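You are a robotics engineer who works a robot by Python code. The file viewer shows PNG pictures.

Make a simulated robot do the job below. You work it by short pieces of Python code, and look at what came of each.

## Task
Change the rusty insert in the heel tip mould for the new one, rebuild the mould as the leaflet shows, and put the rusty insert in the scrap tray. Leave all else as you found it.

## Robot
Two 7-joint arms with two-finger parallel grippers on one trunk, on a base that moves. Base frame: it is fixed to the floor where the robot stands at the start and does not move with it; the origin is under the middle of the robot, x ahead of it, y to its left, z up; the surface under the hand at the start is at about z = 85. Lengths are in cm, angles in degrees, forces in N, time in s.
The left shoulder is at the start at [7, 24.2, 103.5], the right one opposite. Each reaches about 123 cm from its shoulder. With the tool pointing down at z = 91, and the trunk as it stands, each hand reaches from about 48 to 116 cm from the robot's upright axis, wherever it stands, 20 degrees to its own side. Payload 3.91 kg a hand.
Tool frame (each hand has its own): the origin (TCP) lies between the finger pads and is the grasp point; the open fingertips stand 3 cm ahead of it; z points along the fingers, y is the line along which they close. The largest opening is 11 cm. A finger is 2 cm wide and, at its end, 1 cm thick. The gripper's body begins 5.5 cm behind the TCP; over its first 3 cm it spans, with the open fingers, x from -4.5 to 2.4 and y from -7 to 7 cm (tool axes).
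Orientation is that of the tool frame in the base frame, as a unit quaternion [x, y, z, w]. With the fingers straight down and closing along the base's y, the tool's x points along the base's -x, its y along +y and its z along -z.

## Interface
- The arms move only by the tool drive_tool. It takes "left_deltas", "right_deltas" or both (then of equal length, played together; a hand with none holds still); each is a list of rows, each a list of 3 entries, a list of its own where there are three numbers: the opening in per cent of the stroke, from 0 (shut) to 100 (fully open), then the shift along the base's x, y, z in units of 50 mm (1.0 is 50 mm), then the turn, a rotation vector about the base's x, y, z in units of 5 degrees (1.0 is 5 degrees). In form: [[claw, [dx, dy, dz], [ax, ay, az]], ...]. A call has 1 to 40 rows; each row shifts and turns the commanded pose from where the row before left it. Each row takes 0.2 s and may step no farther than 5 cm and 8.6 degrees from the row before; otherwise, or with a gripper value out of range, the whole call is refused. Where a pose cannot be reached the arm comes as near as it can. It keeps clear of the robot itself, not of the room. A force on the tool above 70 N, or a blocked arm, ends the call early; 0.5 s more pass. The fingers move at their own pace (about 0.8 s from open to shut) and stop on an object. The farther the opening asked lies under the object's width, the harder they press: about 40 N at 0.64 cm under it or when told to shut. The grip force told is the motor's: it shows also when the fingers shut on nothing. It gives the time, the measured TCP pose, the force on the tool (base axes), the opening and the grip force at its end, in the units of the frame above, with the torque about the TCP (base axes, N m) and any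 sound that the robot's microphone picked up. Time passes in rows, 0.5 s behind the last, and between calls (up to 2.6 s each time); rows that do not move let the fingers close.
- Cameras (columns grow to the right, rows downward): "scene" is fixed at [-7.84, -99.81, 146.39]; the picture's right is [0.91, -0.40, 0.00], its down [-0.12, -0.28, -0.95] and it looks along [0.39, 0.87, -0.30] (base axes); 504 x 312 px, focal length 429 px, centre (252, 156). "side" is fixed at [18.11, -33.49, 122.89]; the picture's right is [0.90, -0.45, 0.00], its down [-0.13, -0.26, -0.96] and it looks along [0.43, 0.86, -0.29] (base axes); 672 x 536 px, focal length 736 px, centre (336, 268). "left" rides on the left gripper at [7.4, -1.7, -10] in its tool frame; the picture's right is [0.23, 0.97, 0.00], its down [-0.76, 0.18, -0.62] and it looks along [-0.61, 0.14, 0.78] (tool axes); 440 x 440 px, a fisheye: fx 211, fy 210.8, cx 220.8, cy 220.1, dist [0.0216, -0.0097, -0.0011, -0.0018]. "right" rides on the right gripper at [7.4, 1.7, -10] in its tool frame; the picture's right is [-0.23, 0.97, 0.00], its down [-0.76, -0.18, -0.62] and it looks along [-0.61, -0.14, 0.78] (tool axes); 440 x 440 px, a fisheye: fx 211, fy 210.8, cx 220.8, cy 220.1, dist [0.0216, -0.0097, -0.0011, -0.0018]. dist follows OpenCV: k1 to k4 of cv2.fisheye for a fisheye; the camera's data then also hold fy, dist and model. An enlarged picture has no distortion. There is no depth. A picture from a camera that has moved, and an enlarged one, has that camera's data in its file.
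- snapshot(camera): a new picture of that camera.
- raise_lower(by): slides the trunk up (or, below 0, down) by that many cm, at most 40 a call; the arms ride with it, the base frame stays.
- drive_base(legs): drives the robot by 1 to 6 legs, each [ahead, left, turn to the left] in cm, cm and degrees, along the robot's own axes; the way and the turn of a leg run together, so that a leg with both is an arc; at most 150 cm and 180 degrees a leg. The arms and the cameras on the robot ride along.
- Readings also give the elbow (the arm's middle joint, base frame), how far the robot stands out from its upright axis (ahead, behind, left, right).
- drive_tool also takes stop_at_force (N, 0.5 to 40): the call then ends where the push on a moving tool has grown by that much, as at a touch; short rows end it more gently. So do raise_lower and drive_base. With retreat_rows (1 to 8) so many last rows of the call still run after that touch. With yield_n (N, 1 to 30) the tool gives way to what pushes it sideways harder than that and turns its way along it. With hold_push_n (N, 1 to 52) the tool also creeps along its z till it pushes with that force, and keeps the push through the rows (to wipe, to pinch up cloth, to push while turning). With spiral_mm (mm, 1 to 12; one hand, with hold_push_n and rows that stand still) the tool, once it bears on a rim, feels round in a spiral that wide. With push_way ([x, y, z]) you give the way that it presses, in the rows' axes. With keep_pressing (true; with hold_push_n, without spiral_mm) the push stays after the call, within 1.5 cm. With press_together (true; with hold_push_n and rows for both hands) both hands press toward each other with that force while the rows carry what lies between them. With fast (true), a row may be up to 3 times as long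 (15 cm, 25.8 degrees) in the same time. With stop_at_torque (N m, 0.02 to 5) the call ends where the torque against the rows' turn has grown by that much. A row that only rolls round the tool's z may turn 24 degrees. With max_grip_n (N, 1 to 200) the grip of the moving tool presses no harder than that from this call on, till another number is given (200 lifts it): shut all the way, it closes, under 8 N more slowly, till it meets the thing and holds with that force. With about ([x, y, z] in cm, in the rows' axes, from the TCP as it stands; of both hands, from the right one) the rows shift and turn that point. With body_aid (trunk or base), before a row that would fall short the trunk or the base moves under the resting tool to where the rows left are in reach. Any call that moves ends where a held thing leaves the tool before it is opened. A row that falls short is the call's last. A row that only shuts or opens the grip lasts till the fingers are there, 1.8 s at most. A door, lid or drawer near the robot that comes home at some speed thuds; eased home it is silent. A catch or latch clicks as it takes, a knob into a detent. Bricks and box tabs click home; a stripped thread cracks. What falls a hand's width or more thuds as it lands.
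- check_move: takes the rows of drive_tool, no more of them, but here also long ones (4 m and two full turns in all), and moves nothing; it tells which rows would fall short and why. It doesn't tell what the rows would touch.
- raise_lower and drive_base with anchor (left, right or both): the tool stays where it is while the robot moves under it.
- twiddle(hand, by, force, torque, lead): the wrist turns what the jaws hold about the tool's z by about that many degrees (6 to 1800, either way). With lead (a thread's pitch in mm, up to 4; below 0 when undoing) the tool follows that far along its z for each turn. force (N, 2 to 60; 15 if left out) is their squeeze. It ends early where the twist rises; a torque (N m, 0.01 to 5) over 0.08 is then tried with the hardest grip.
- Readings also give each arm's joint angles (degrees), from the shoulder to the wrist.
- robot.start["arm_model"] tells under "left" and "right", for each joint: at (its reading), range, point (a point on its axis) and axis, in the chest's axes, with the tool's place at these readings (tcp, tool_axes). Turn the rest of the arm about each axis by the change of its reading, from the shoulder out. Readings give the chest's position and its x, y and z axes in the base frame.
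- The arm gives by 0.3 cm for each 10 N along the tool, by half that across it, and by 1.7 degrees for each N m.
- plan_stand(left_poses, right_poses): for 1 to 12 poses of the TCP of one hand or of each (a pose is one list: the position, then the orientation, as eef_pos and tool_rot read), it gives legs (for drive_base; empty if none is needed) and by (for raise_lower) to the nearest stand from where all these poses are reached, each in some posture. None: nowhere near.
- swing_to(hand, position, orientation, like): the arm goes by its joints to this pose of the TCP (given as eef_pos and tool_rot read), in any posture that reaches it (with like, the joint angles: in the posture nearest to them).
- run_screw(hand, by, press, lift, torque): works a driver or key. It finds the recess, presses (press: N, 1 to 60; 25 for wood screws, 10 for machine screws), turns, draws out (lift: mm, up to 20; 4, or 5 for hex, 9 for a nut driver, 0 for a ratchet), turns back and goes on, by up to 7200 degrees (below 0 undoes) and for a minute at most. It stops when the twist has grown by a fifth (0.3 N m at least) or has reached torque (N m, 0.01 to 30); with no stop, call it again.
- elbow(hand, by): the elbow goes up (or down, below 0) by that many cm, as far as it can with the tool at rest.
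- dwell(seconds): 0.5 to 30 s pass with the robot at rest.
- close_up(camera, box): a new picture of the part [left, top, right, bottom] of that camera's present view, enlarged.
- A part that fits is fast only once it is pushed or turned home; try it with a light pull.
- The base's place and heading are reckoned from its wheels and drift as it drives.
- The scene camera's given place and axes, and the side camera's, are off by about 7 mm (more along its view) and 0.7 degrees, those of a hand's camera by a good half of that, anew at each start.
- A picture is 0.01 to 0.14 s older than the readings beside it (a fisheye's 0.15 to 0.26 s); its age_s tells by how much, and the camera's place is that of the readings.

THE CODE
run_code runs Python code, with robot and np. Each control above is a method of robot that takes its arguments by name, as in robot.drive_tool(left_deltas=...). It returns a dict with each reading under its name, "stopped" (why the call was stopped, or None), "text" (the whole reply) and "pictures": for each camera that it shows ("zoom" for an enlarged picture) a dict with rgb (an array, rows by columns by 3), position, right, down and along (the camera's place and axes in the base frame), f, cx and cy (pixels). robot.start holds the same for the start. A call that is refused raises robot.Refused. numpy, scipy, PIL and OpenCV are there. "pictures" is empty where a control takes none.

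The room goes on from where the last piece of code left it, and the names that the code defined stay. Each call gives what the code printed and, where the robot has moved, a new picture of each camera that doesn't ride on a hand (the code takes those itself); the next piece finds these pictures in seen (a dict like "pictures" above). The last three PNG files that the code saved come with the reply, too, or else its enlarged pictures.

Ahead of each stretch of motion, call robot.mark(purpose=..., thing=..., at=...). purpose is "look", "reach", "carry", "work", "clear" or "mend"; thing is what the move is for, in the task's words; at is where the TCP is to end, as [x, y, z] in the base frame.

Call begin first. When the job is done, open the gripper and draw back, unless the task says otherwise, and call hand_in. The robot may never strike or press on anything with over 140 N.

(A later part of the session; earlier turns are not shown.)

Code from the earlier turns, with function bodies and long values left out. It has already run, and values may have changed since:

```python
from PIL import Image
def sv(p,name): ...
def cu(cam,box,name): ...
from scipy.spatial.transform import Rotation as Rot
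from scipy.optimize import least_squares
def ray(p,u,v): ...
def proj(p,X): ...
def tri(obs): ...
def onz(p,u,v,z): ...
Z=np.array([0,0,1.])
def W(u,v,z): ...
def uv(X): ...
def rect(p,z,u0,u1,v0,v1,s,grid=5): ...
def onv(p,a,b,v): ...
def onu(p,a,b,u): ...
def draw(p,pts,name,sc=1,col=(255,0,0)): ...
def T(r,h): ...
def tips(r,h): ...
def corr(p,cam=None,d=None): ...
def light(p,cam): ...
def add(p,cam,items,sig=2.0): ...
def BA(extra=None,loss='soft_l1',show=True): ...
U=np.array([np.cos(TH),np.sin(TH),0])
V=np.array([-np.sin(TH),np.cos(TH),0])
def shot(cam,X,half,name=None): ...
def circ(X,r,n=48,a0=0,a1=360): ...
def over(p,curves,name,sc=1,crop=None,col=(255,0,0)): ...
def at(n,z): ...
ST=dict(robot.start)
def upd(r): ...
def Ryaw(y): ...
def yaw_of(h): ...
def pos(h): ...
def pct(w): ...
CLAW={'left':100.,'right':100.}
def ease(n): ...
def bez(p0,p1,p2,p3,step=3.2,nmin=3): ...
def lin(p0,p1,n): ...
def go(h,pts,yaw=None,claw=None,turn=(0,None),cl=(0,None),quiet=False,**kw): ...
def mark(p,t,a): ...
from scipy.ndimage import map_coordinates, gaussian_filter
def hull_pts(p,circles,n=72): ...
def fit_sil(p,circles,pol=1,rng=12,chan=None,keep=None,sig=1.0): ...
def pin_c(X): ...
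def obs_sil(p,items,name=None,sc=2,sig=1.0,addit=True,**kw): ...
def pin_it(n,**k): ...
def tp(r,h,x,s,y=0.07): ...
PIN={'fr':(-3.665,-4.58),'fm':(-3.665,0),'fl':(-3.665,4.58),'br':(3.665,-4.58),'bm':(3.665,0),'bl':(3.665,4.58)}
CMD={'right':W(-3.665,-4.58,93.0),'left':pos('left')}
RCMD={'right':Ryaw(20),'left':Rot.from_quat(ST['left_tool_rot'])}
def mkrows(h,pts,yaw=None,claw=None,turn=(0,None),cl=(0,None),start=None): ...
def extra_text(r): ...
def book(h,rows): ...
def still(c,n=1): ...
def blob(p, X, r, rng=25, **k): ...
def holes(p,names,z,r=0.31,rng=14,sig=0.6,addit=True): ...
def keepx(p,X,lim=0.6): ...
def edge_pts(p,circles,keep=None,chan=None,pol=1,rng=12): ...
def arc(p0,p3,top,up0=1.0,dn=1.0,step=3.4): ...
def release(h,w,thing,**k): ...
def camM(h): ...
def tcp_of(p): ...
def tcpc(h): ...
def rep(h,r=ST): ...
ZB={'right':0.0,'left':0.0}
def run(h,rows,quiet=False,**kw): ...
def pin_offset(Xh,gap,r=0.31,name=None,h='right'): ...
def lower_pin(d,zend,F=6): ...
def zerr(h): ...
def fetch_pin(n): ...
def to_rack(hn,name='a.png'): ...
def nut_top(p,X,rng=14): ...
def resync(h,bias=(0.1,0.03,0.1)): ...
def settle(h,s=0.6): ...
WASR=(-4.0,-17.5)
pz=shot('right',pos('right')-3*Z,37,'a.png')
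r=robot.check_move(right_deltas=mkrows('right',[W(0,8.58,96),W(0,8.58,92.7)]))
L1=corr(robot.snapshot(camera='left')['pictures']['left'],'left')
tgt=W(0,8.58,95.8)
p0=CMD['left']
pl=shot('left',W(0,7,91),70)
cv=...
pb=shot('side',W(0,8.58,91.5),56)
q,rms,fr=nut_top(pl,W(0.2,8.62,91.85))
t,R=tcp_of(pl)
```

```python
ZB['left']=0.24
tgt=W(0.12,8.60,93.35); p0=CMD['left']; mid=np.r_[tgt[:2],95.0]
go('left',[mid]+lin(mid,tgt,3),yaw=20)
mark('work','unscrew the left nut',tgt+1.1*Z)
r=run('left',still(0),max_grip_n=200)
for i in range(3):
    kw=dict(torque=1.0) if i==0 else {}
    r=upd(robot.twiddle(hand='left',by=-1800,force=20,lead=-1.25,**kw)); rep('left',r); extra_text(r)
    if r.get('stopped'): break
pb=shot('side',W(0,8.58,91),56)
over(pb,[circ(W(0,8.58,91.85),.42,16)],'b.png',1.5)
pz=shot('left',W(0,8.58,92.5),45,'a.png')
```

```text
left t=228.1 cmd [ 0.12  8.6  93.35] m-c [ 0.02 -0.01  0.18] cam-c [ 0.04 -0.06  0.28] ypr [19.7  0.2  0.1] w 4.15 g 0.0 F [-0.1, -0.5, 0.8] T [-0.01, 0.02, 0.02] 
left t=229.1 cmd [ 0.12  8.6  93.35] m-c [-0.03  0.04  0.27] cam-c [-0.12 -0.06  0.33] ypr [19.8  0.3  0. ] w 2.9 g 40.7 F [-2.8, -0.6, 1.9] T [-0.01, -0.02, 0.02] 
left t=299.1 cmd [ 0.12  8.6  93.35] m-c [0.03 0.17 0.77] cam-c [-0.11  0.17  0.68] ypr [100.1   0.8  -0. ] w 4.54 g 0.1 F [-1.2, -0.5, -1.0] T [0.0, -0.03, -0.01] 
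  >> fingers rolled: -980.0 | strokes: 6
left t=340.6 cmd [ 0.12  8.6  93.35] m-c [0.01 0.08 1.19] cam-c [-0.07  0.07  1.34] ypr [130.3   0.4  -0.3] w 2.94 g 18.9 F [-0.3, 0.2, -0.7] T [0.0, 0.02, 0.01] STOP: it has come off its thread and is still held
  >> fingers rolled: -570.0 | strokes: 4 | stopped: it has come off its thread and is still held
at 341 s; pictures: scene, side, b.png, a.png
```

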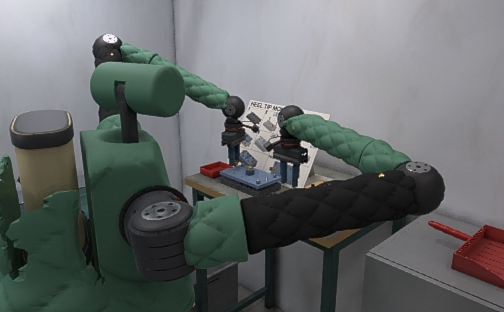

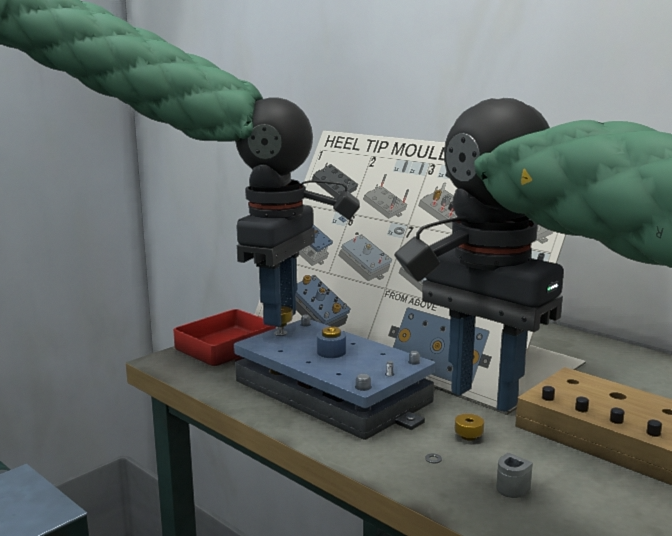

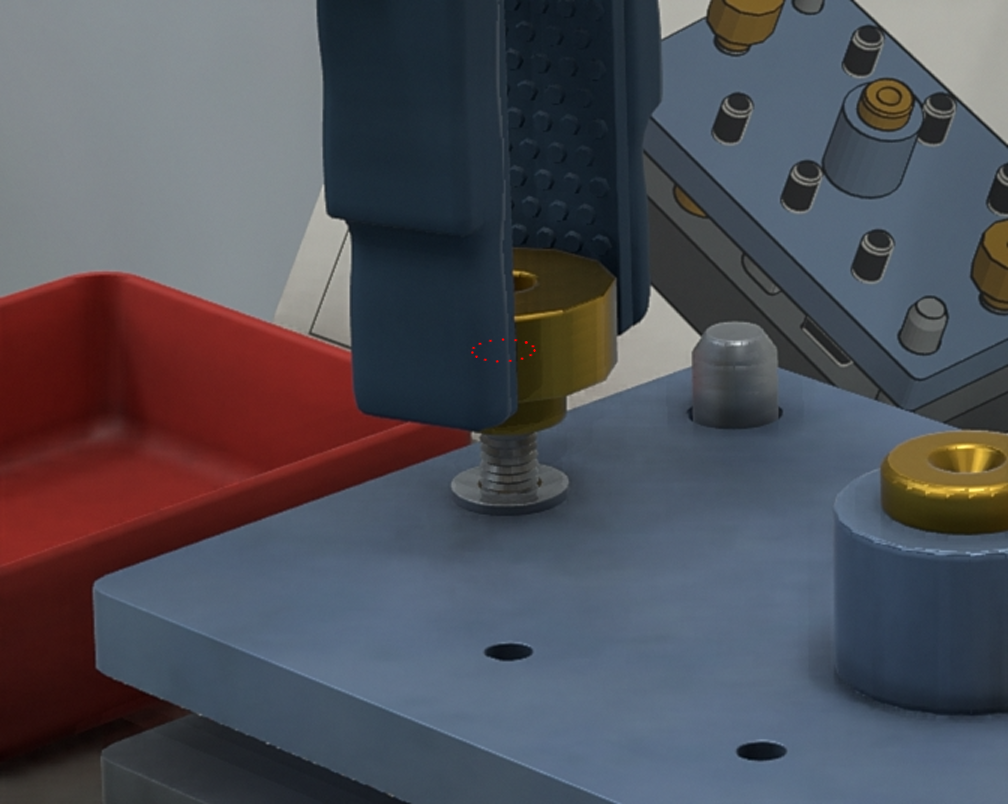

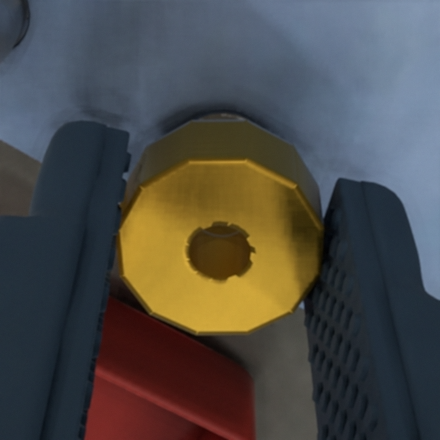

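```python
def resync(h,bias=None):
    t,R=tcpc(h); off=-0.1*U if h=='right' else 0.08*U+0.04*V
    bias=bias if bias is not None else ((0.1,0.03,0.05) if h=='right' else (0,0,0.25))
    m=0.5*(pos(h)+t+off); CMD[h]=m-bias[0]*U-bias[1]*V-bias[2]*Z
    RCMD[h]=Rot.from_quat([R.as_quat(),ST[h+'_tool_rot']]).mean()
resync('left'); CLAW['left']=0.
print(ST['left_joint angles'],ST['left_elbow'])
NUTL=(-8.5,19.5); WASL=(-8.5,14.0)
tgt=W(*NUTL,89.3)
pts=arc(CMD['left'],tgt,96.8,up0=1.2,dn=2.6,step=1.6); print(len(pts))
rows=mkrows('left',pts,yaw=20,turn=(2,-1))
ck=robot.check_move(left_deltas=rows)['text']; print(ck)
if 'every row' in ck:
    mark('carry','left nut to the bench',W(*NUTL,88.4))
    run('left',rows,max_grip_n=20)
    r=go('left',[CMD['left']-k*Z for k in(.3,.6,.85,1.1,1.3)],stop_at_force=4)
    print(ST['left_joint angles'],ST['left_elbow'])
    pb=shot('side',W(*NUTL,86),56,'a.png')
    pz=shot('left',pos('left')-3*Z,60,'b.png')
```

```text
[2.1, 124.6, -5.5, 133.7, 114.1, -64.3, 166.3] [9.62, 69.01, 134.12]
16
every row is in reach
left t=344.1 cmd [-8.5 19.5 89.3] m-c [0.12 0.03 0.18] cam-c [-0.12 -0.07  0.34] ypr [20.1  0.1 -0.2] w 2.94 g 18.8 F [0.4, 0.2, -1.4] T [0.05, 0.05, -0.02] 
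left t=345.6 cmd [-8.5   19.5   88.433] m-c [-0.11 -0.02  0.23] cam-c [-0.16 -0.11  0.25] ypr [20.2  0.2 -0.3] w 2.94 g 18.3 F [0.1, -0.5, -0.7] T [-0.04, 0.01, 0.02] STOP: stopped in row 5 (left hand): the force on the tool changed by as much as was asked; the commanded pose now lies on the row's line, as far along as the tool got
[37.9, 118.8, -44.5, 141.7, 102.1, -70.7, 50.7] [-5.26, 72.77, 123.93]
at 346 s; pictures: scene, side, a.png, b.png
```

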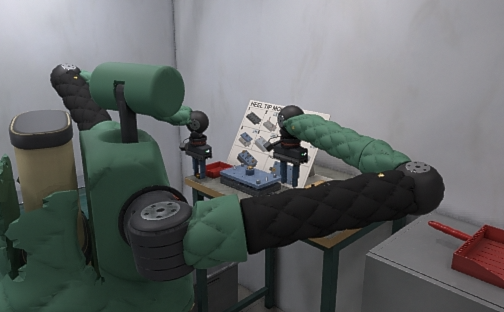

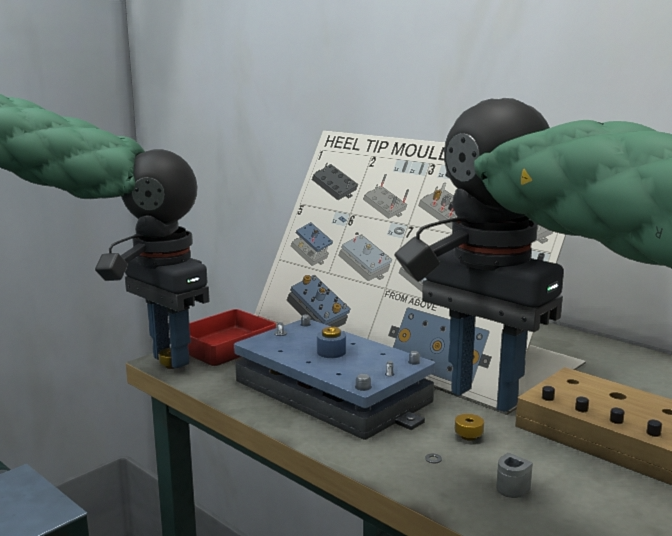

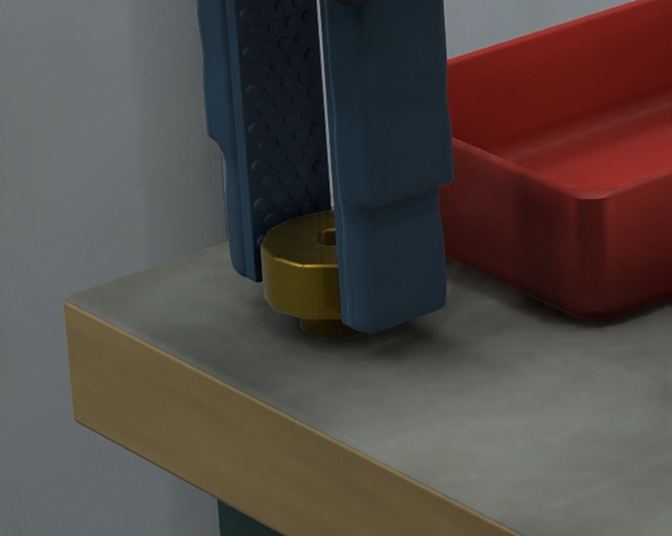

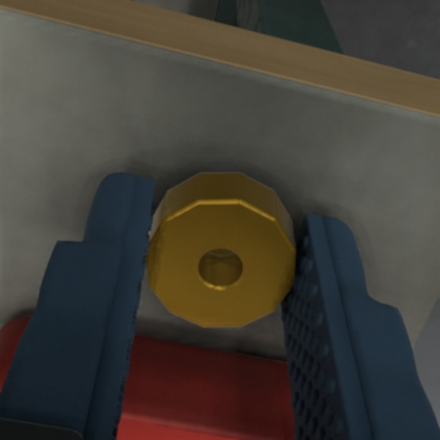

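```python
NUTL_C=CMD['left'].copy(); NUTR_C=W(2.03,-17.56,88.70)
release('left',4.0,'left nut')
tgt=W(0.08,8.60,92.92)
mark('reach','left washer',tgt-0.35*Z)
go('left',arc(CMD['left'],tgt,96.3,up0=2.6,dn=1.8,step=2.6),yaw=20,claw=pct(2.5),cl=(2,6))
settle('left'); rep('left')
def fingers(h,P): return [tp({h+'_eef_pos':P,h+'_tool_rot':RCMD[h].as_quat(),h+'_width':ST[h+'_width']},h,x,s)[None] for x in np.linspace(-.95,.95,9) for s in(-1,1)]
pb=shot('side',W(0,8.58,90.3),56)
over(pb,fingers('left',CMD['left']+0.24*Z)+[circ(W(0,8.58,89.97),.8,24)],'b.png',1.5)
pz=shot('left',W(0,8.58,90.3),37)
t,R=tcp_of(pz)
over(pz,[circ(np.r_[(t+0.12*U+0.05*V)[:2],t[2]-(93.16-89.97)],.8,24)]+fingers('left',t+0.12*U+0.05*V),'a.png',2)
ps=shot('side',W(*NUTL,86),56,'c.png')
```

```text
left t=349.5 cmd [ 0.08  8.6  92.92] m-c [-0.03  0.02  0.25] cam-c [-0.07 -0.02  0.22] ypr [20.2  0.  -0.1] w 2.51 g 0.0 F [0.3, 0.6, 0.6] T [0.04, 0.05, -0.01] 
left t=350.1 cmd [ 0.08  8.6  92.92] m-c [-0.02  0.05  0.21] cam-c [-0.05  0.    0.18] ypr [20.3  0.  -0.1] w 2.51 g 0.1 F [-0.2, -0.5, 0.8] T [0.02, 0.01, -0.02]
at 350 s; pictures: scene, side, b.png, a.png, c.png
```

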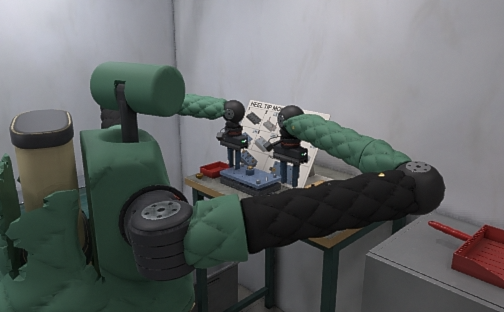

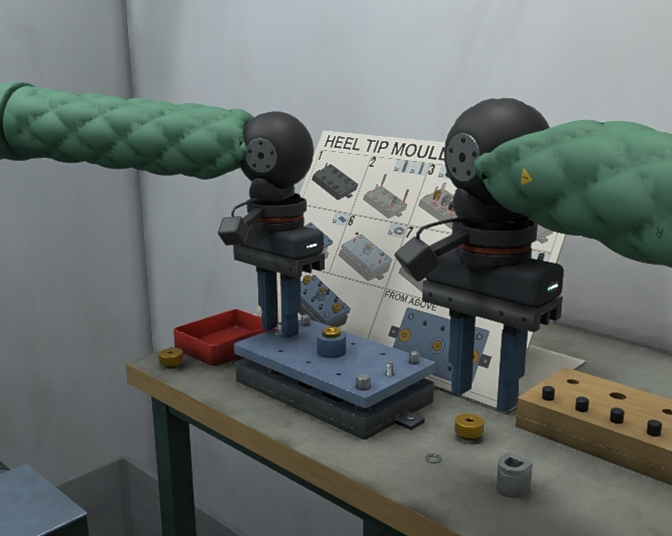

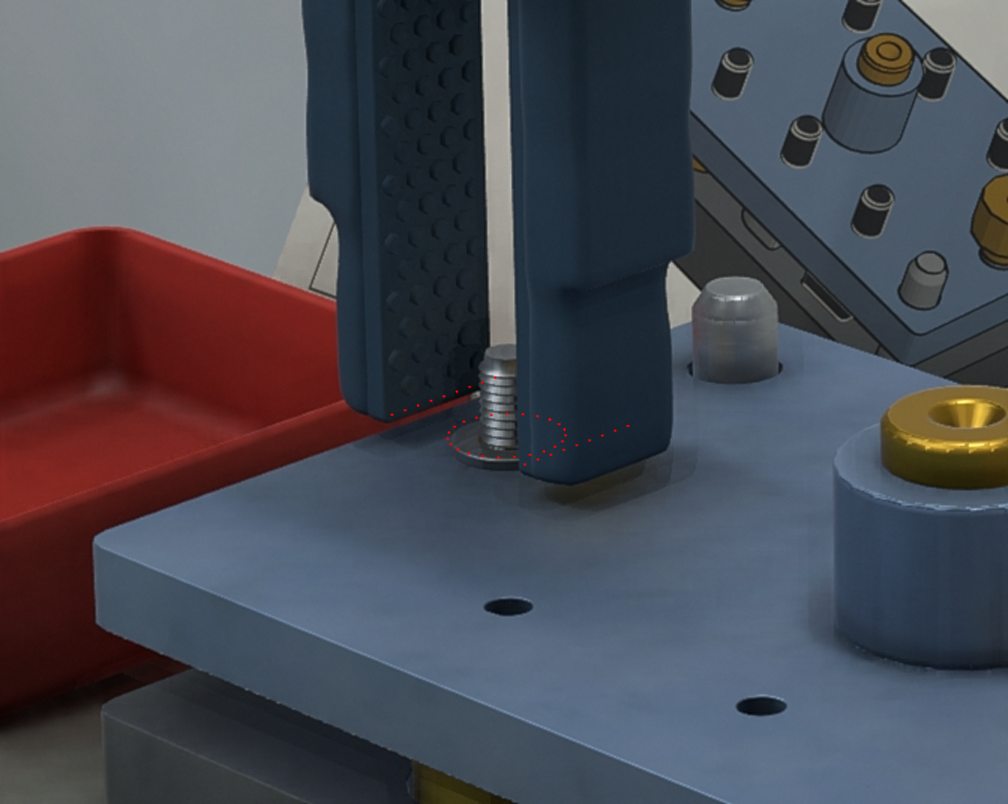

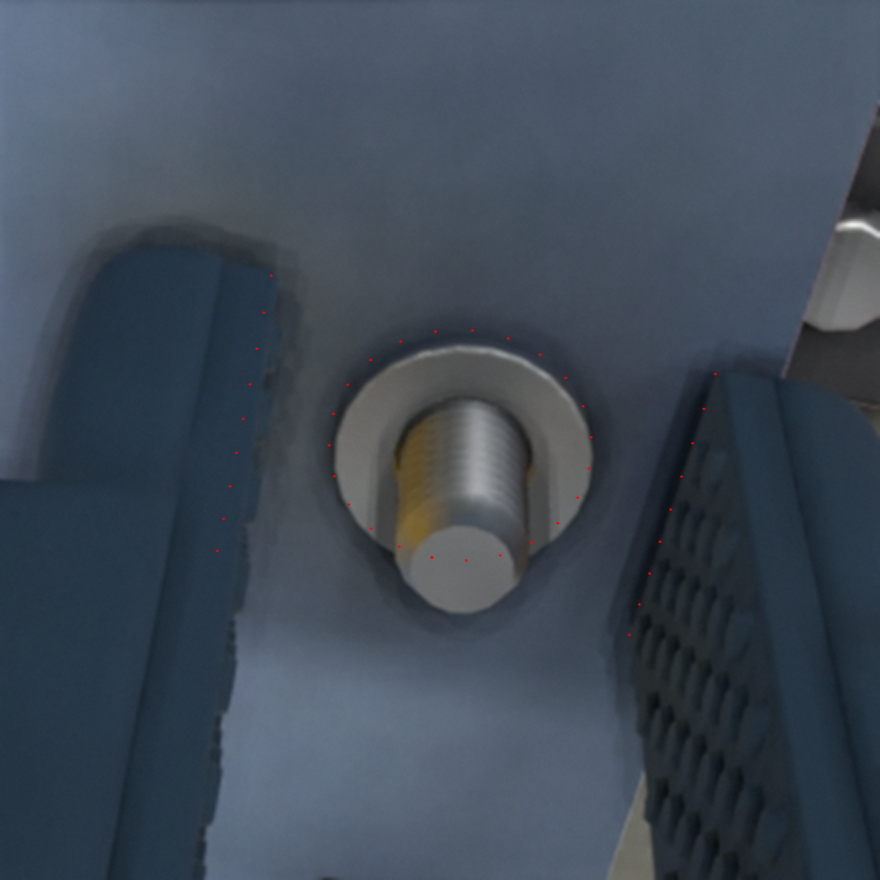

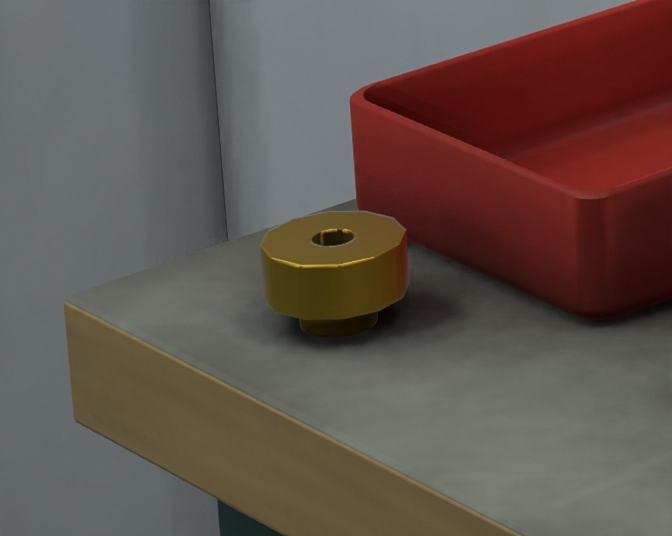

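```python
c=CLAW['left']; s=(0.04*U+0.02*V-0.17*Z)/5
rows=[[c,[float(x) for x in s],[0,0,0]]]+still(c,3)+still(0,1)
r=run('left',rows,hold_push_n=3,max_grip_n=12)
print(ST.get('left_mean force'))
ok=1.25<ST['left_width']<1.6
if ok:
    CMD['left'][2]=92.53
    mark('carry','left washer to the bench',W(*WASL,87.8))
    c=CMD['left'].copy(); WL_STUD=c.copy()
    go('left',[c+k*Z for k in(.15,.4,.8,1.3,1.9,2.4,2.8)])
pb=shot('side',W(0,8.58,91),56,'b.png')
pz=shot('left',pos('left')-3*Z,37,'a.png')
```

```text
left t=352.0 cmd [ 0.12  8.62 92.75] m-c [ 0.04  0.06 -0.01] cam-c [-0.1   0.01 -0.03] ypr [20.3  0.2 -0.1] w 1.54 g 9.3 F [-0.5, -1.3, 2.5] T [-0.01, -0.01, 0.01] 
[0.04, -0.13, 2.6]
left t=353.9 cmd [ 0.12  8.62 95.33] m-c [-0.14  0.12  0.17] cam-c [-0.11 -0.04  0.26] ypr [20.2  0.1 -0.1] w 1.54 g 8.7 F [0.6, -0.1, -0.1] T [0.01, 0.01, 0.01]
at 354 s; pictures: scene, side, b.png, a.png
```

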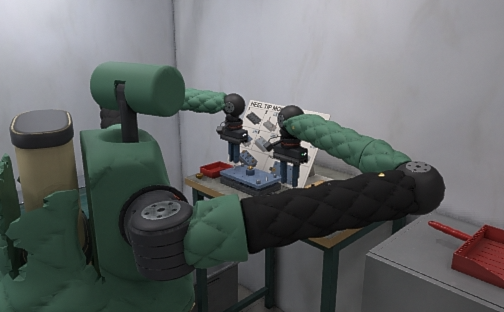

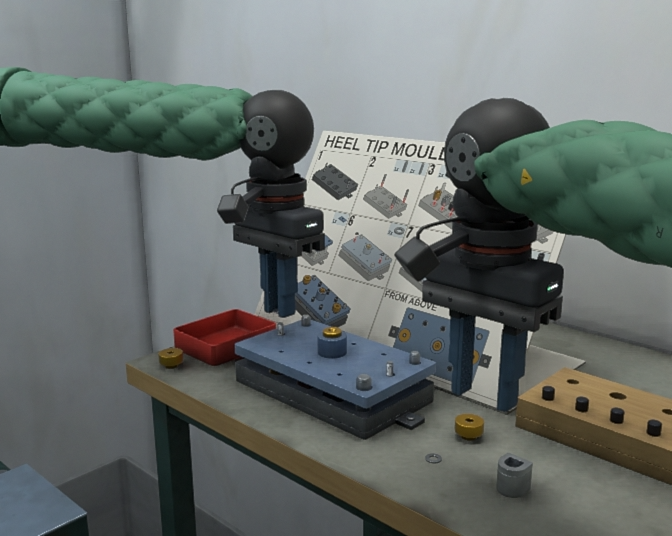

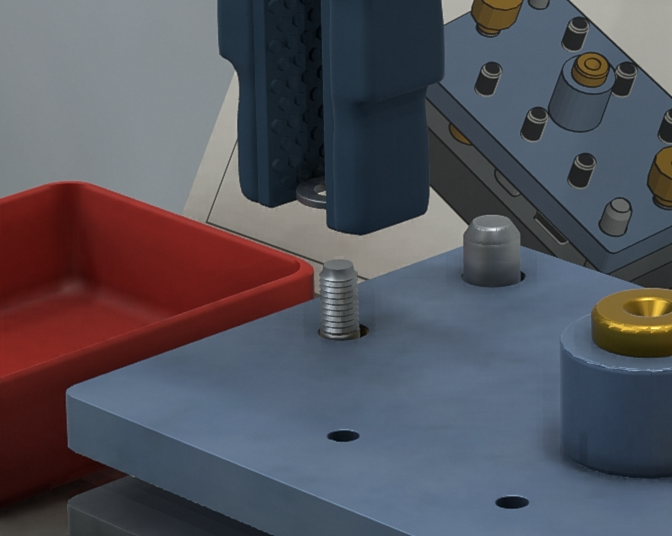

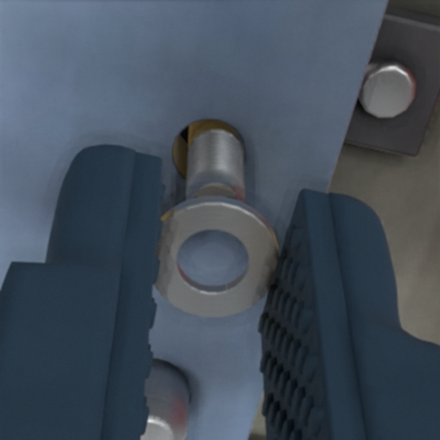

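```python
P_washL=pz
tgt=W(*WASL,88.4)
go('left',arc(CMD['left'],tgt,95.8,up0=0,dn=2.4,step=2.4),yaw=20)
r=go('left',[CMD['left']-k*Z for k in(.25,.45,.6,.75,.9)],stop_at_force=2.5)
WASL_C=CMD['left'].copy()
release('left',2.5,'left washer')
pz=shot('left',pos('left')-3*Z,37,'c.png')
tgt=W(0.10,-0.02,92.85)
mark('reach','top plate by its boss',tgt)
go('left',arc(CMD['left'],tgt,97.6,up0=2.8,dn=3.0,step=2.8),yaw=20,claw=pct(4.6),cl=(2,6))
settle('left'); rep('left')
pb=shot('side',W(0,0,90.8),56)
over(pb,fingers('left',CMD['left']+0.22*Z)+[circ(W(0,0,92.5),.95,24)],'b.png',1.2)
pz=shot('left',W(0,0,91),50)
t,R=tcp_of(pz)
over(pz,[circ(np.r_[(t+0.12*U+0.05*V)[:2],t[2]-(93.05-92.5)],.95,24),circ(np.r_[(t+0.12*U+0.05*V)[:2],t[2]-(93.05-91.95)],1.65,36)]+fingers('left',t+0.12*U+0.05*V),'a.png',2)
```

```text
left t=356.7 cmd [-8.5 14.  88.4] m-c [-0.16  0.16  0.07] cam-c [-0.06  0.08  0.08] ypr [20.2  0.2 -0.1] w 1.54 g 8.7 F [0.1, 0.5, -0.5] T [0.04, 0.01, 0.0] 
left t=358.1 cmd [-8.5   14.    87.805] m-c [ 0.02 -0.01  0.2 ] cam-c [-0.06  0.1   0.28] ypr [20.1  0.2 -0.1] w 1.54 g 8.8 F [1.6, 0.0, 0.4] T [0.0, -0.05, -0.04] STOP: stopped in row 5 (left hand): the force on the tool changed by as much as was asked; the commanded pose now lies on the row's line, as far along as the tool got
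left t=362.1 cmd [ 0.1  -0.02 92.85] m-c [0.04 0.15 0.28] cam-c [0.13 0.   0.2 ] ypr [20.2  0.4 -0.1] w 4.61 g 0.2 F [0.2, 0.6, 0.3] T [-0.01, -0.03, -0.01] 
left t=362.7 cmd [ 0.1  -0.02 92.85] m-c [0.05 0.19 0.32] cam-c [0.14 0.03 0.24] ypr [20.2  0.3 -0.1] w 4.61 g 0.0 F [0.4, -0.3, -0.1] T [0.02, 0.02, 0.0]
at 363 s; pictures: scene, side, c.png, b.png, a.png
```

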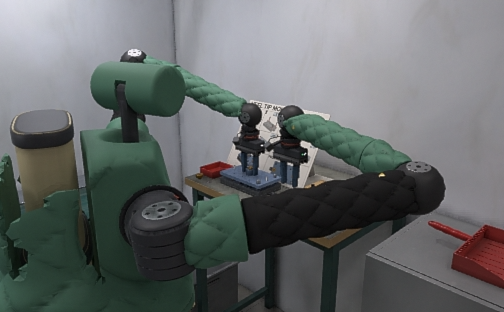

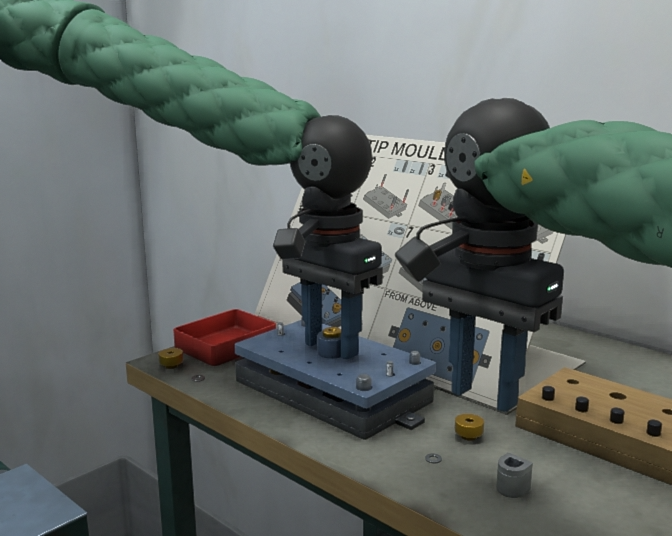

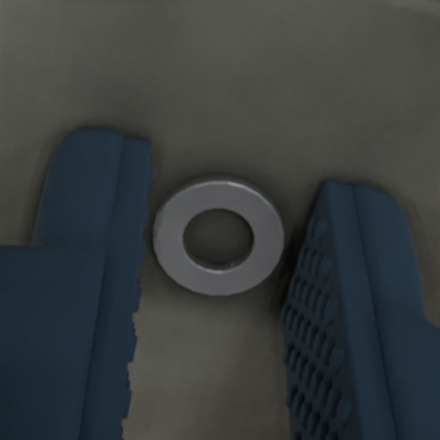

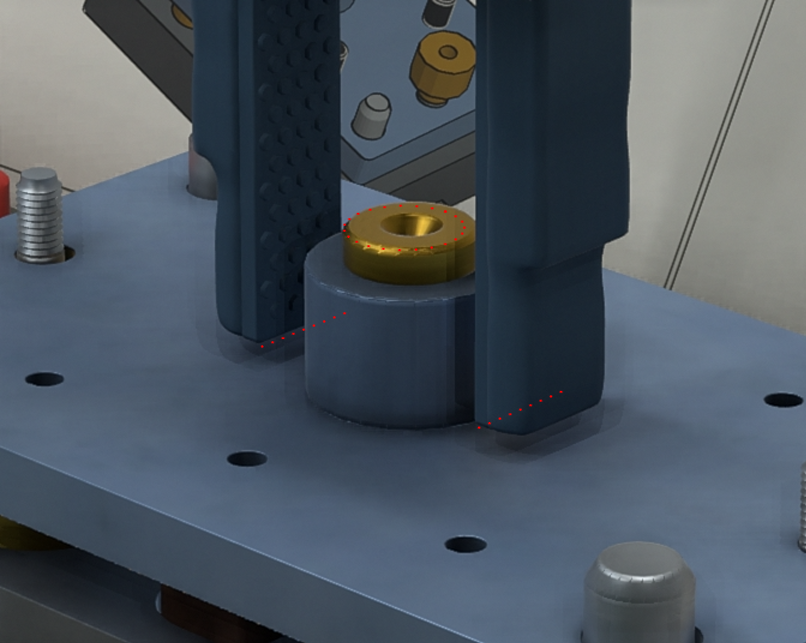

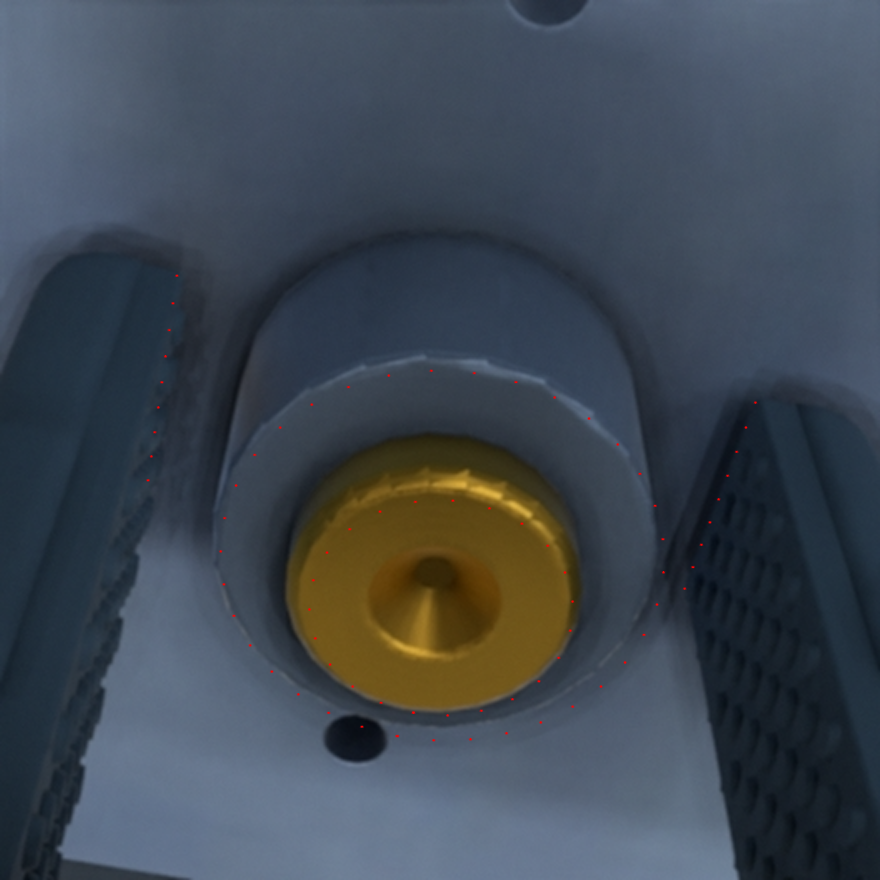

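```python
r=run('left',still(0),max_grip_n=200)
PLATE_C=CMD['left'].copy()
pg=shot('side',W(0,0,89),120,'a.png'); P_plate0=shot('left',W(0,0,90),150)
mark('carry','top plate off the mould',W(-3,24,100))
c=CMD['left'].copy()
r=go('left',[c+k*Z for k in(.2,.5,.9,1.4,1.9,2.4,2.9,3.4,3.8,4.0)],stop_at_force=35)
settle('left'); rep('left')
pb=shot('side',W(0,0,90),120,'b.png'); P_plate1=shot('left',pos('left')-3*Z,150,'c.png')
```

```text
left t=363.8 cmd [ 0.1  -0.02 92.85] m-c [0.03 0.2  0.26] cam-c [0.06 0.   0.25] ypr [20.2  0.3 -0.2] w 3.34 g 40.0 F [1.0, 0.7, 0.1] T [0.23, 0.11, -0.06] 
left t=366.3 cmd [ 0.1  -0.02 96.85] m-c [0.05 0.19 0.19] cam-c [-0.06 -0.04  0.22] ypr [20.1  0.4 -0.2] w 3.34 g 40.2 F [0.6, 0.3, -9.1] T [-0.01, -0.01, -0.01] 
left t=366.9 cmd [ 0.1  -0.02 96.85] m-c [0.04 0.19 0.19] cam-c [-0.06 -0.04  0.22] ypr [20.1  0.4 -0.3] w 3.34 g 40.2 F [-0.3, 0.6, -8.3] T [-0.01, -0.01, 0.04]
at 367 s; pictures: scene, side, a.png, b.png, c.png
```

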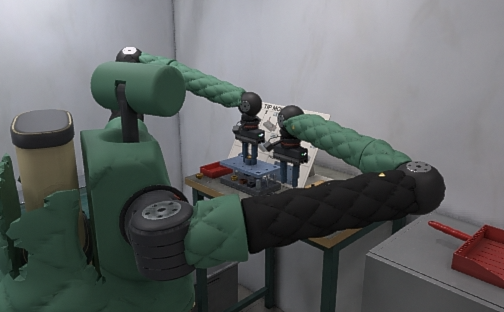

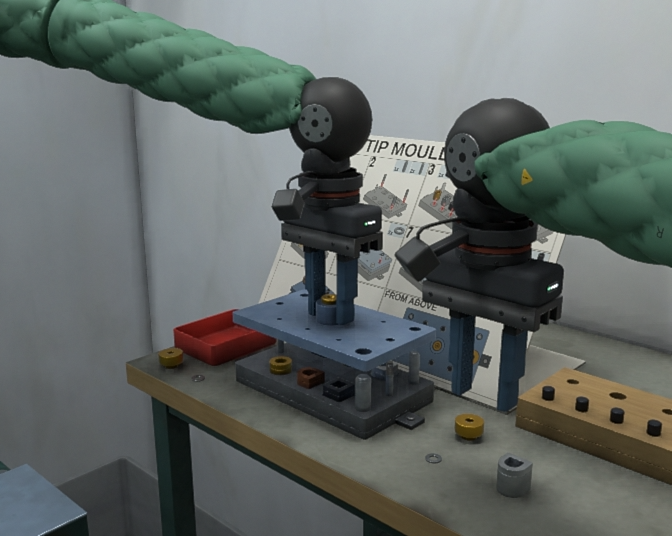

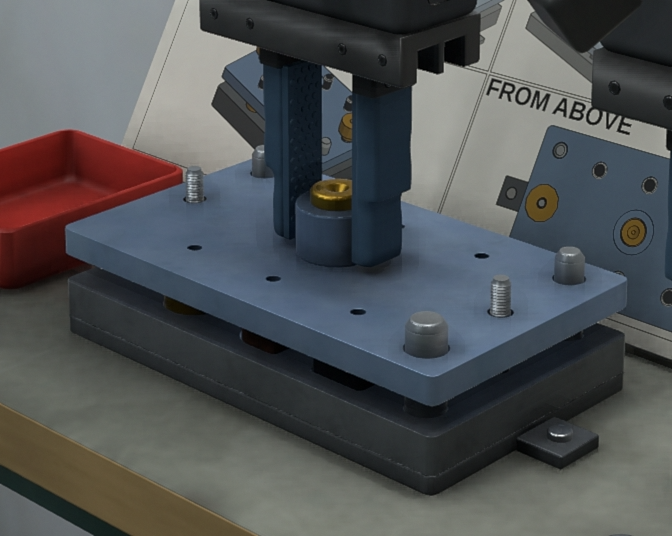

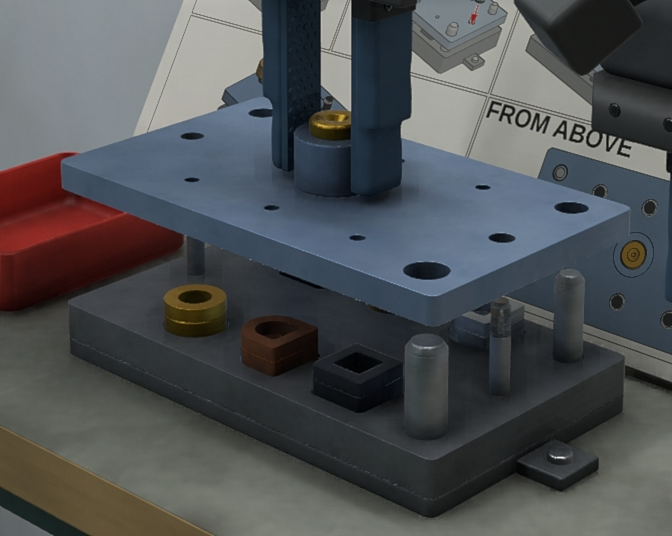

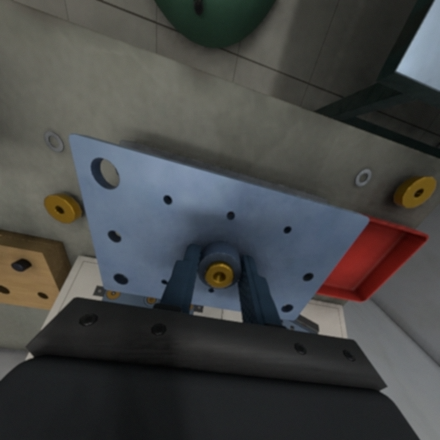

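```python
tgt=W(-1.0,22.0,97.6); p0=CMD['left']
rows=mkrows('left',bez(p0,p0+(tgt-p0)*.3+.5*Z,p0+(tgt-p0)*.7+.4*Z,tgt,2.0))
ck=robot.check_move(left_deltas=rows)['text']; print(ck)
mark('carry','top plate, held aside',tgt)
if 'every row' in ck: run('left',rows)
settle('left')
pb=shot('side',W(0,0,88.3),75,'a.png')
Image.fromarray(np.clip(pb['rgb']*1.6,0,255).astype('uint8')).resize((1008,804),Image.BICUBIC).save('a.png')
pz=shot('right',W(-1,0,88.6),45,'b.png')
pn=shot('right',W(-3.1,-25.5,87.5),30,'c.png')
```

```text
every row is in reach
left t=370.0 cmd [-1.  22.  97.6] m-c [-0.16 -0.06  0.22] cam-c [-0.23  0.    0.25] ypr [20.1  0.2 -0. ] w 3.34 g 40.1 F [0.2, 0.4, -7.2] T [-0.01, 0.01, 0.01]
at 371 s; pictures: scene, side, a.png, b.png, c.png
```

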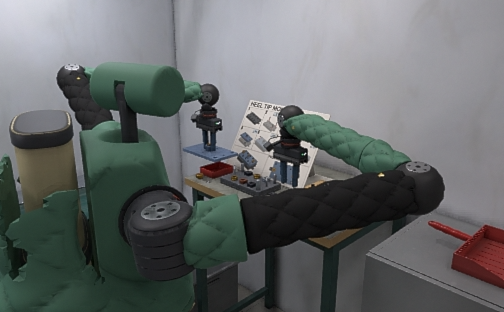

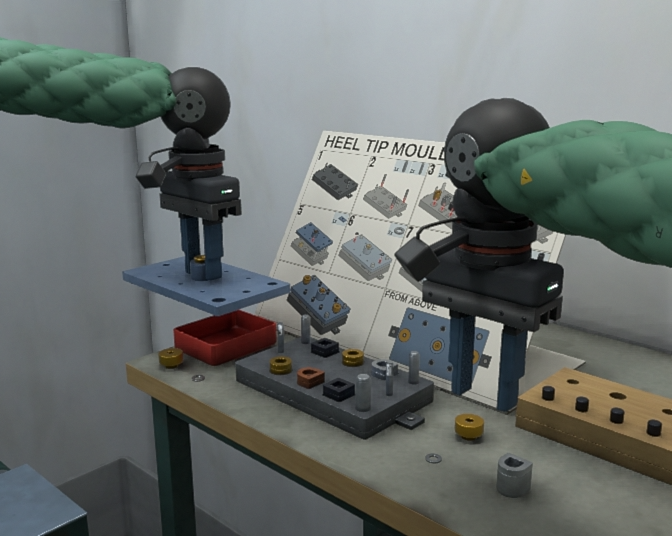

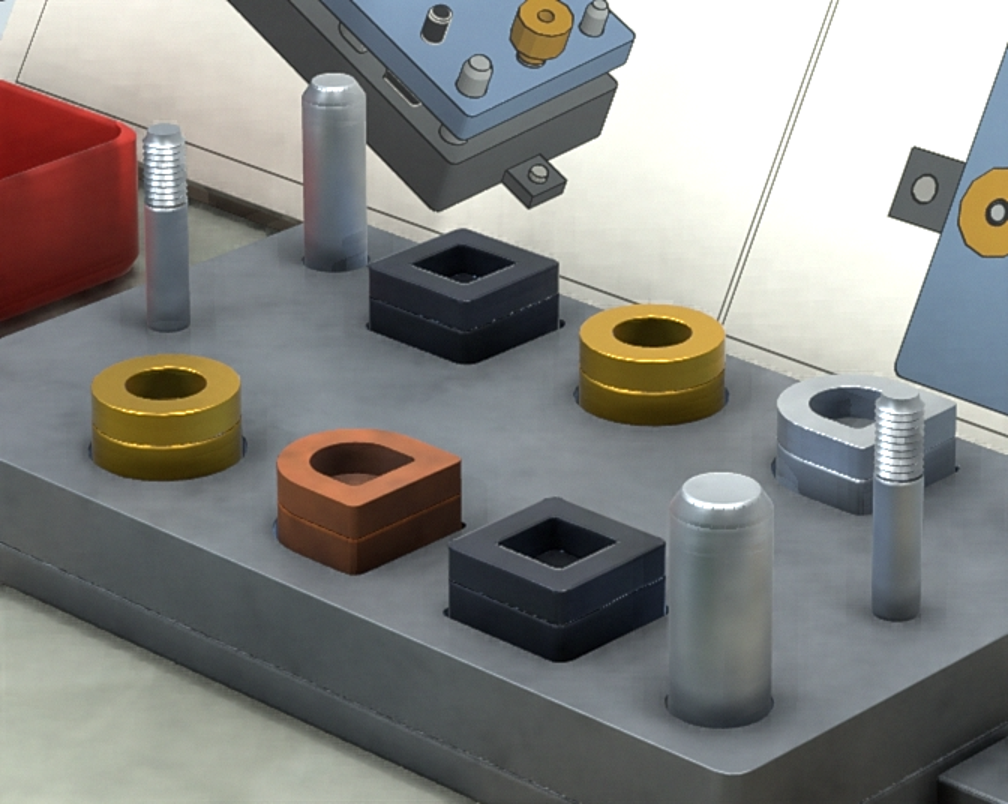

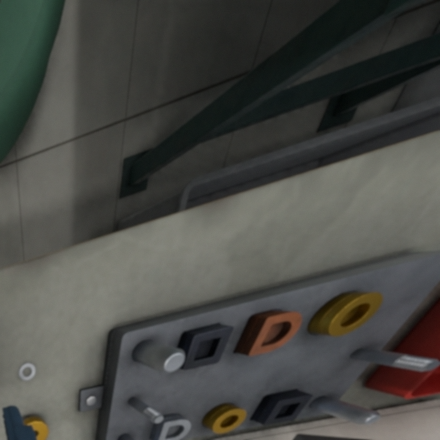

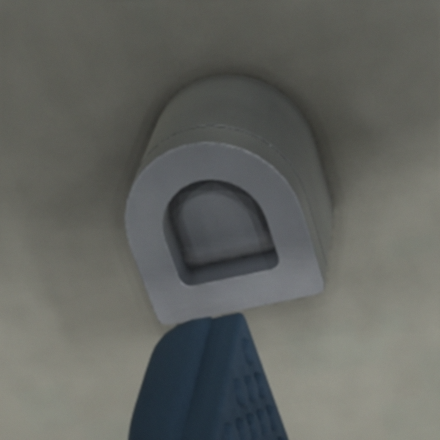

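```python
def Dshape(c,phi,z,R=1.22,n=25,L=None):
    # flat faces direction phi (deg, in u-v frame)
    L=R if L is None else L
    t=np.radians(np.linspace(90,270,n)); P=np.c_[R*np.cos(t),R*np.sin(t)]
    P=np.vstack([P,np.linspace([0,-R],[L,-R],8)[1:],np.linspace([L,-R],[L,R],14)[1:],np.linspace([L,R],[0,R],8)[1:-1]])
    a=np.radians(phi); Q=P@np.array([[np.cos(a),np.sin(a)],[-np.sin(a),np.cos(a)]])+np.array(c)
    return np.array([W(q[0],q[1],z) for q in Q])
over(pb,[Dshape((-3.665,0),-90,88.65),Dshape((-3.665,0),-90,87.45)],'b.png',1.5,crop=[130,230,480,480])
tgt=W(-3.70,0.03,92.6); mark('reach','rusty insert',W(-3.7,0.03,90.7)); p0=CMD['right']
pts=bez(p0,p0+(tgt-p0)*[.35,.35,0]+0.8*Z,tgt+6.5*Z,tgt,2.0); print(len(pts),[uv(p).round(1) for p in pts[-8:]])
rows=mkrows('right',pts,yaw=-70,claw=pct(3.6),turn=(0,-3))
ck=robot.check_move(right_deltas=rows)['text']; print(ck)
if 'every row' in ck: run('right',rows)
settle('right'); rep('right'); print(ST['right_joint angles'])
pz=shot('right',W(-3.665,0,88.6),45)
over(pz,[Dshape((-3.665,0),-90,88.65)]+fingers('right',tcp_of(pz)[0]),'a.png',2)
ps=shot('side',W(-3.665,0,88.8),56)
over(ps,[Dshape((-3.665,0),-90,88.65)]+fingers('right',CMD['right']),'c.png',1.5)
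```

```text
14 [array([ -3.7, -10.2,  97. ]), array([-3.7, -7.9, 97. ]), array([-3.7, -5.6, 96.8]), array([-3.7, -3.5, 96.4]), array([-3.7, -1.8, 95.7]), array([-3.7, -0.6, 94.6]), array([-3.7, -0.1, 93.4]), array([-3.7,  0. , 92.6])]
every row is in reach
right t=373.8 cmd [-3.7   0.03 92.6 ] m-c [ 0.14  0.07 -0.06] cam-c [ 0.26  0.04 -0.03] ypr [-69.8  -0.2   0.1] w 3.66 g 0.0 F [0.6, 0.2, -0.3] T [-0.01, 0.0, 0.02] 
right t=374.4 cmd [-3.7   0.03 92.6 ] m-c [ 0.13  0.08 -0.05] cam-c [ 0.25  0.06 -0.01] ypr [-69.7  -0.2   0.1] w 3.66 g 0.1 F [-1.3, 0.3, 0.2] T [0.01, -0.01, -0.01] 
[101.3, -7.3, -89.7, 99.5, -79.8, 87.1, -3.7]
at 374 s; pictures: scene, side, b.png, a.png, c.png
```

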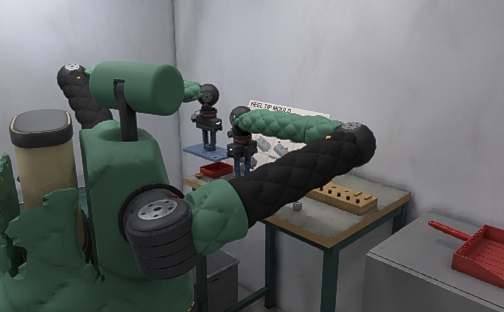

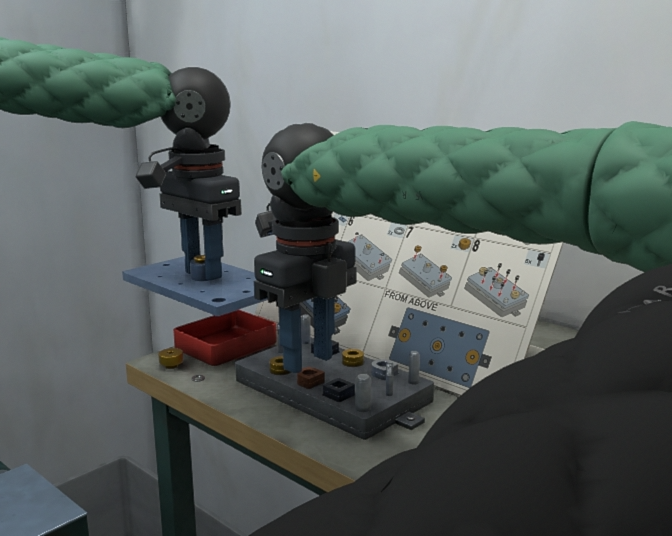

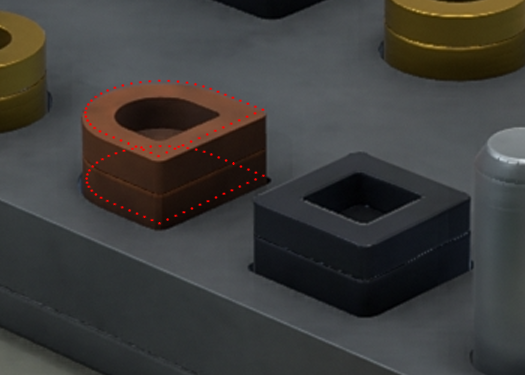

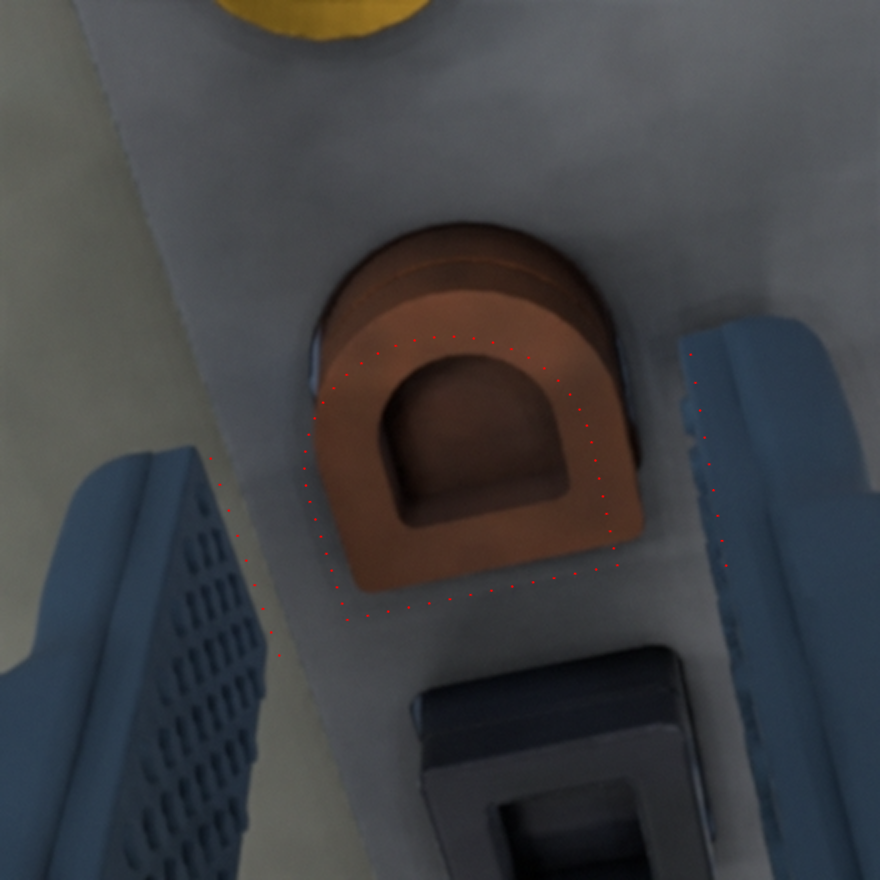

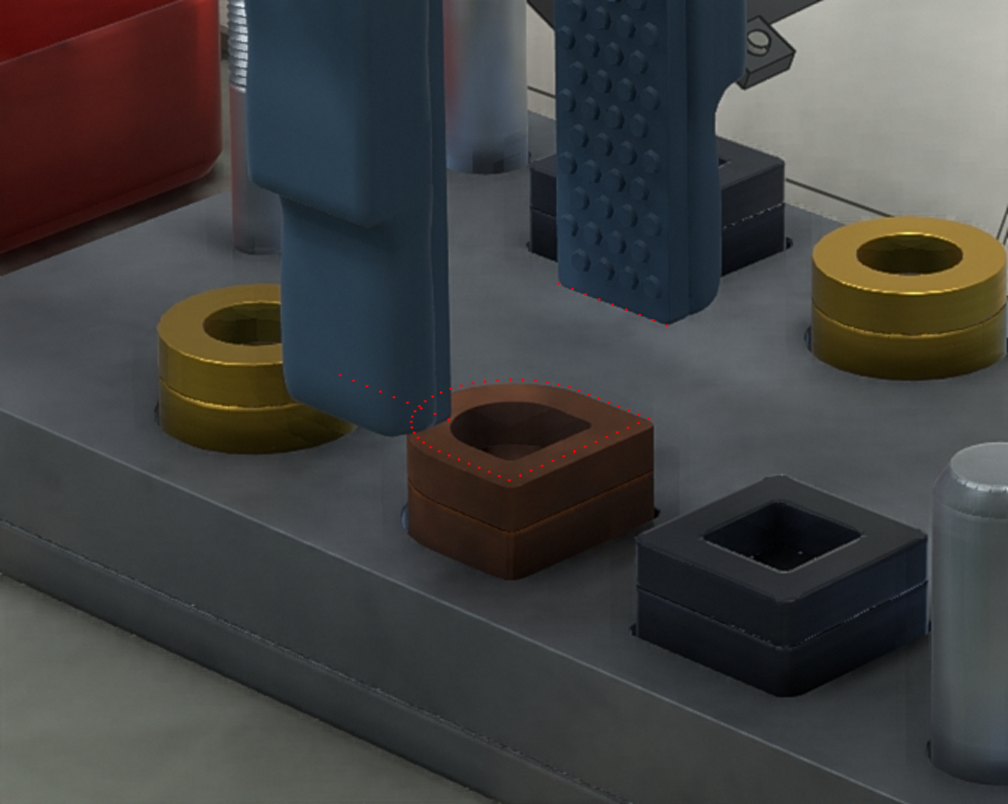

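```python
def fit_out(p,fn,x0,chan=None,pol=1,keep=None,rngs=(12,6,3),sig=1.0,free=None,absg=False):
    im=np.asarray(p['rgb']).astype(float); g=im.mean(2) if chan is None else im@np.array(chan,float)
    g=gaussian_filter(g,sig); gy,gx=np.gradient(g); x=np.array(x0,float); free=list(range(len(x))) if free is None else free
    for rg in rngs:
        Q=proj(p,fn(x)); Tn=np.roll(Q,-1,0)-np.roll(Q,1,0); Tn/=np.linalg.norm(Tn,axis=1)[:,None]; N=np.stack([Tn[:,1],-Tn[:,0]],1)
        if np.mean(np.sum((Q-Q.mean(0))*N,1))<0: N=-N
        ts=np.arange(-rg,rg+.01,0.2); Pp=Q[:,None,:]+ts[None,:,None]*N[:,None,:]; c=[Pp[...,1],Pp[...,0]]
        e=pol*(map_coordinates(gx,c,order=1)*N[:,:1]+map_coordinates(gy,c,order=1)*N[:,1:])
        if absg: e=np.abs(e)
        k=e.argmax(1); mx=e.max(1); ok=(mx>0.25*np.median(mx))&(k>0)&(k<len(ts)-1)
        if keep is not None: ok&=keep(Q,N)
        E=Q+ts[k][:,None]*N
        def res(y):
            xx=x.copy(); xx[free]=y; return np.sum((proj(p,fn(xx))-E)*N,1)[ok]
        s=least_squares(res,x[free],loss='cauchy',f_scale=1.0); x[free]=s.x
    return x,float(np.median(np.abs(s.fun))),ok.mean()
FOFF={'right':np.array([0.09,-0.09,0]),'left':np.array([-0.12,0.05,0])}  # finger centre in the camera-implied tool frame
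def fcen(p):
    t,R=tcp_of(p); return t+R.apply(FOFF[p['cam']])
t=fcen(pz); zt=t[2]-(92.56-88.6)
x,md,fr=fit_out(pz,lambda x:Dshape(x[:2],x[2],zt,x[3]),[-3.45,0.3,-90,1.28],chan=[1,0,-1],pol=-1,keep=lambda Q,N:N[:,1]>-0.1)
print(x,md,fr,'insert - fingers',x[:2]-uv(t)[:2])
over(pz,[Dshape(x[:2],x[2],zt,x[3])]+fingers('right',t),'a.png',2)
```

```text
[ -3.504   0.208 -90.182   1.225] 0.11830736255637515 0.43137254901960786 insert - fingers [0.033 0.025]
at 374 s; pictures: a.png
```

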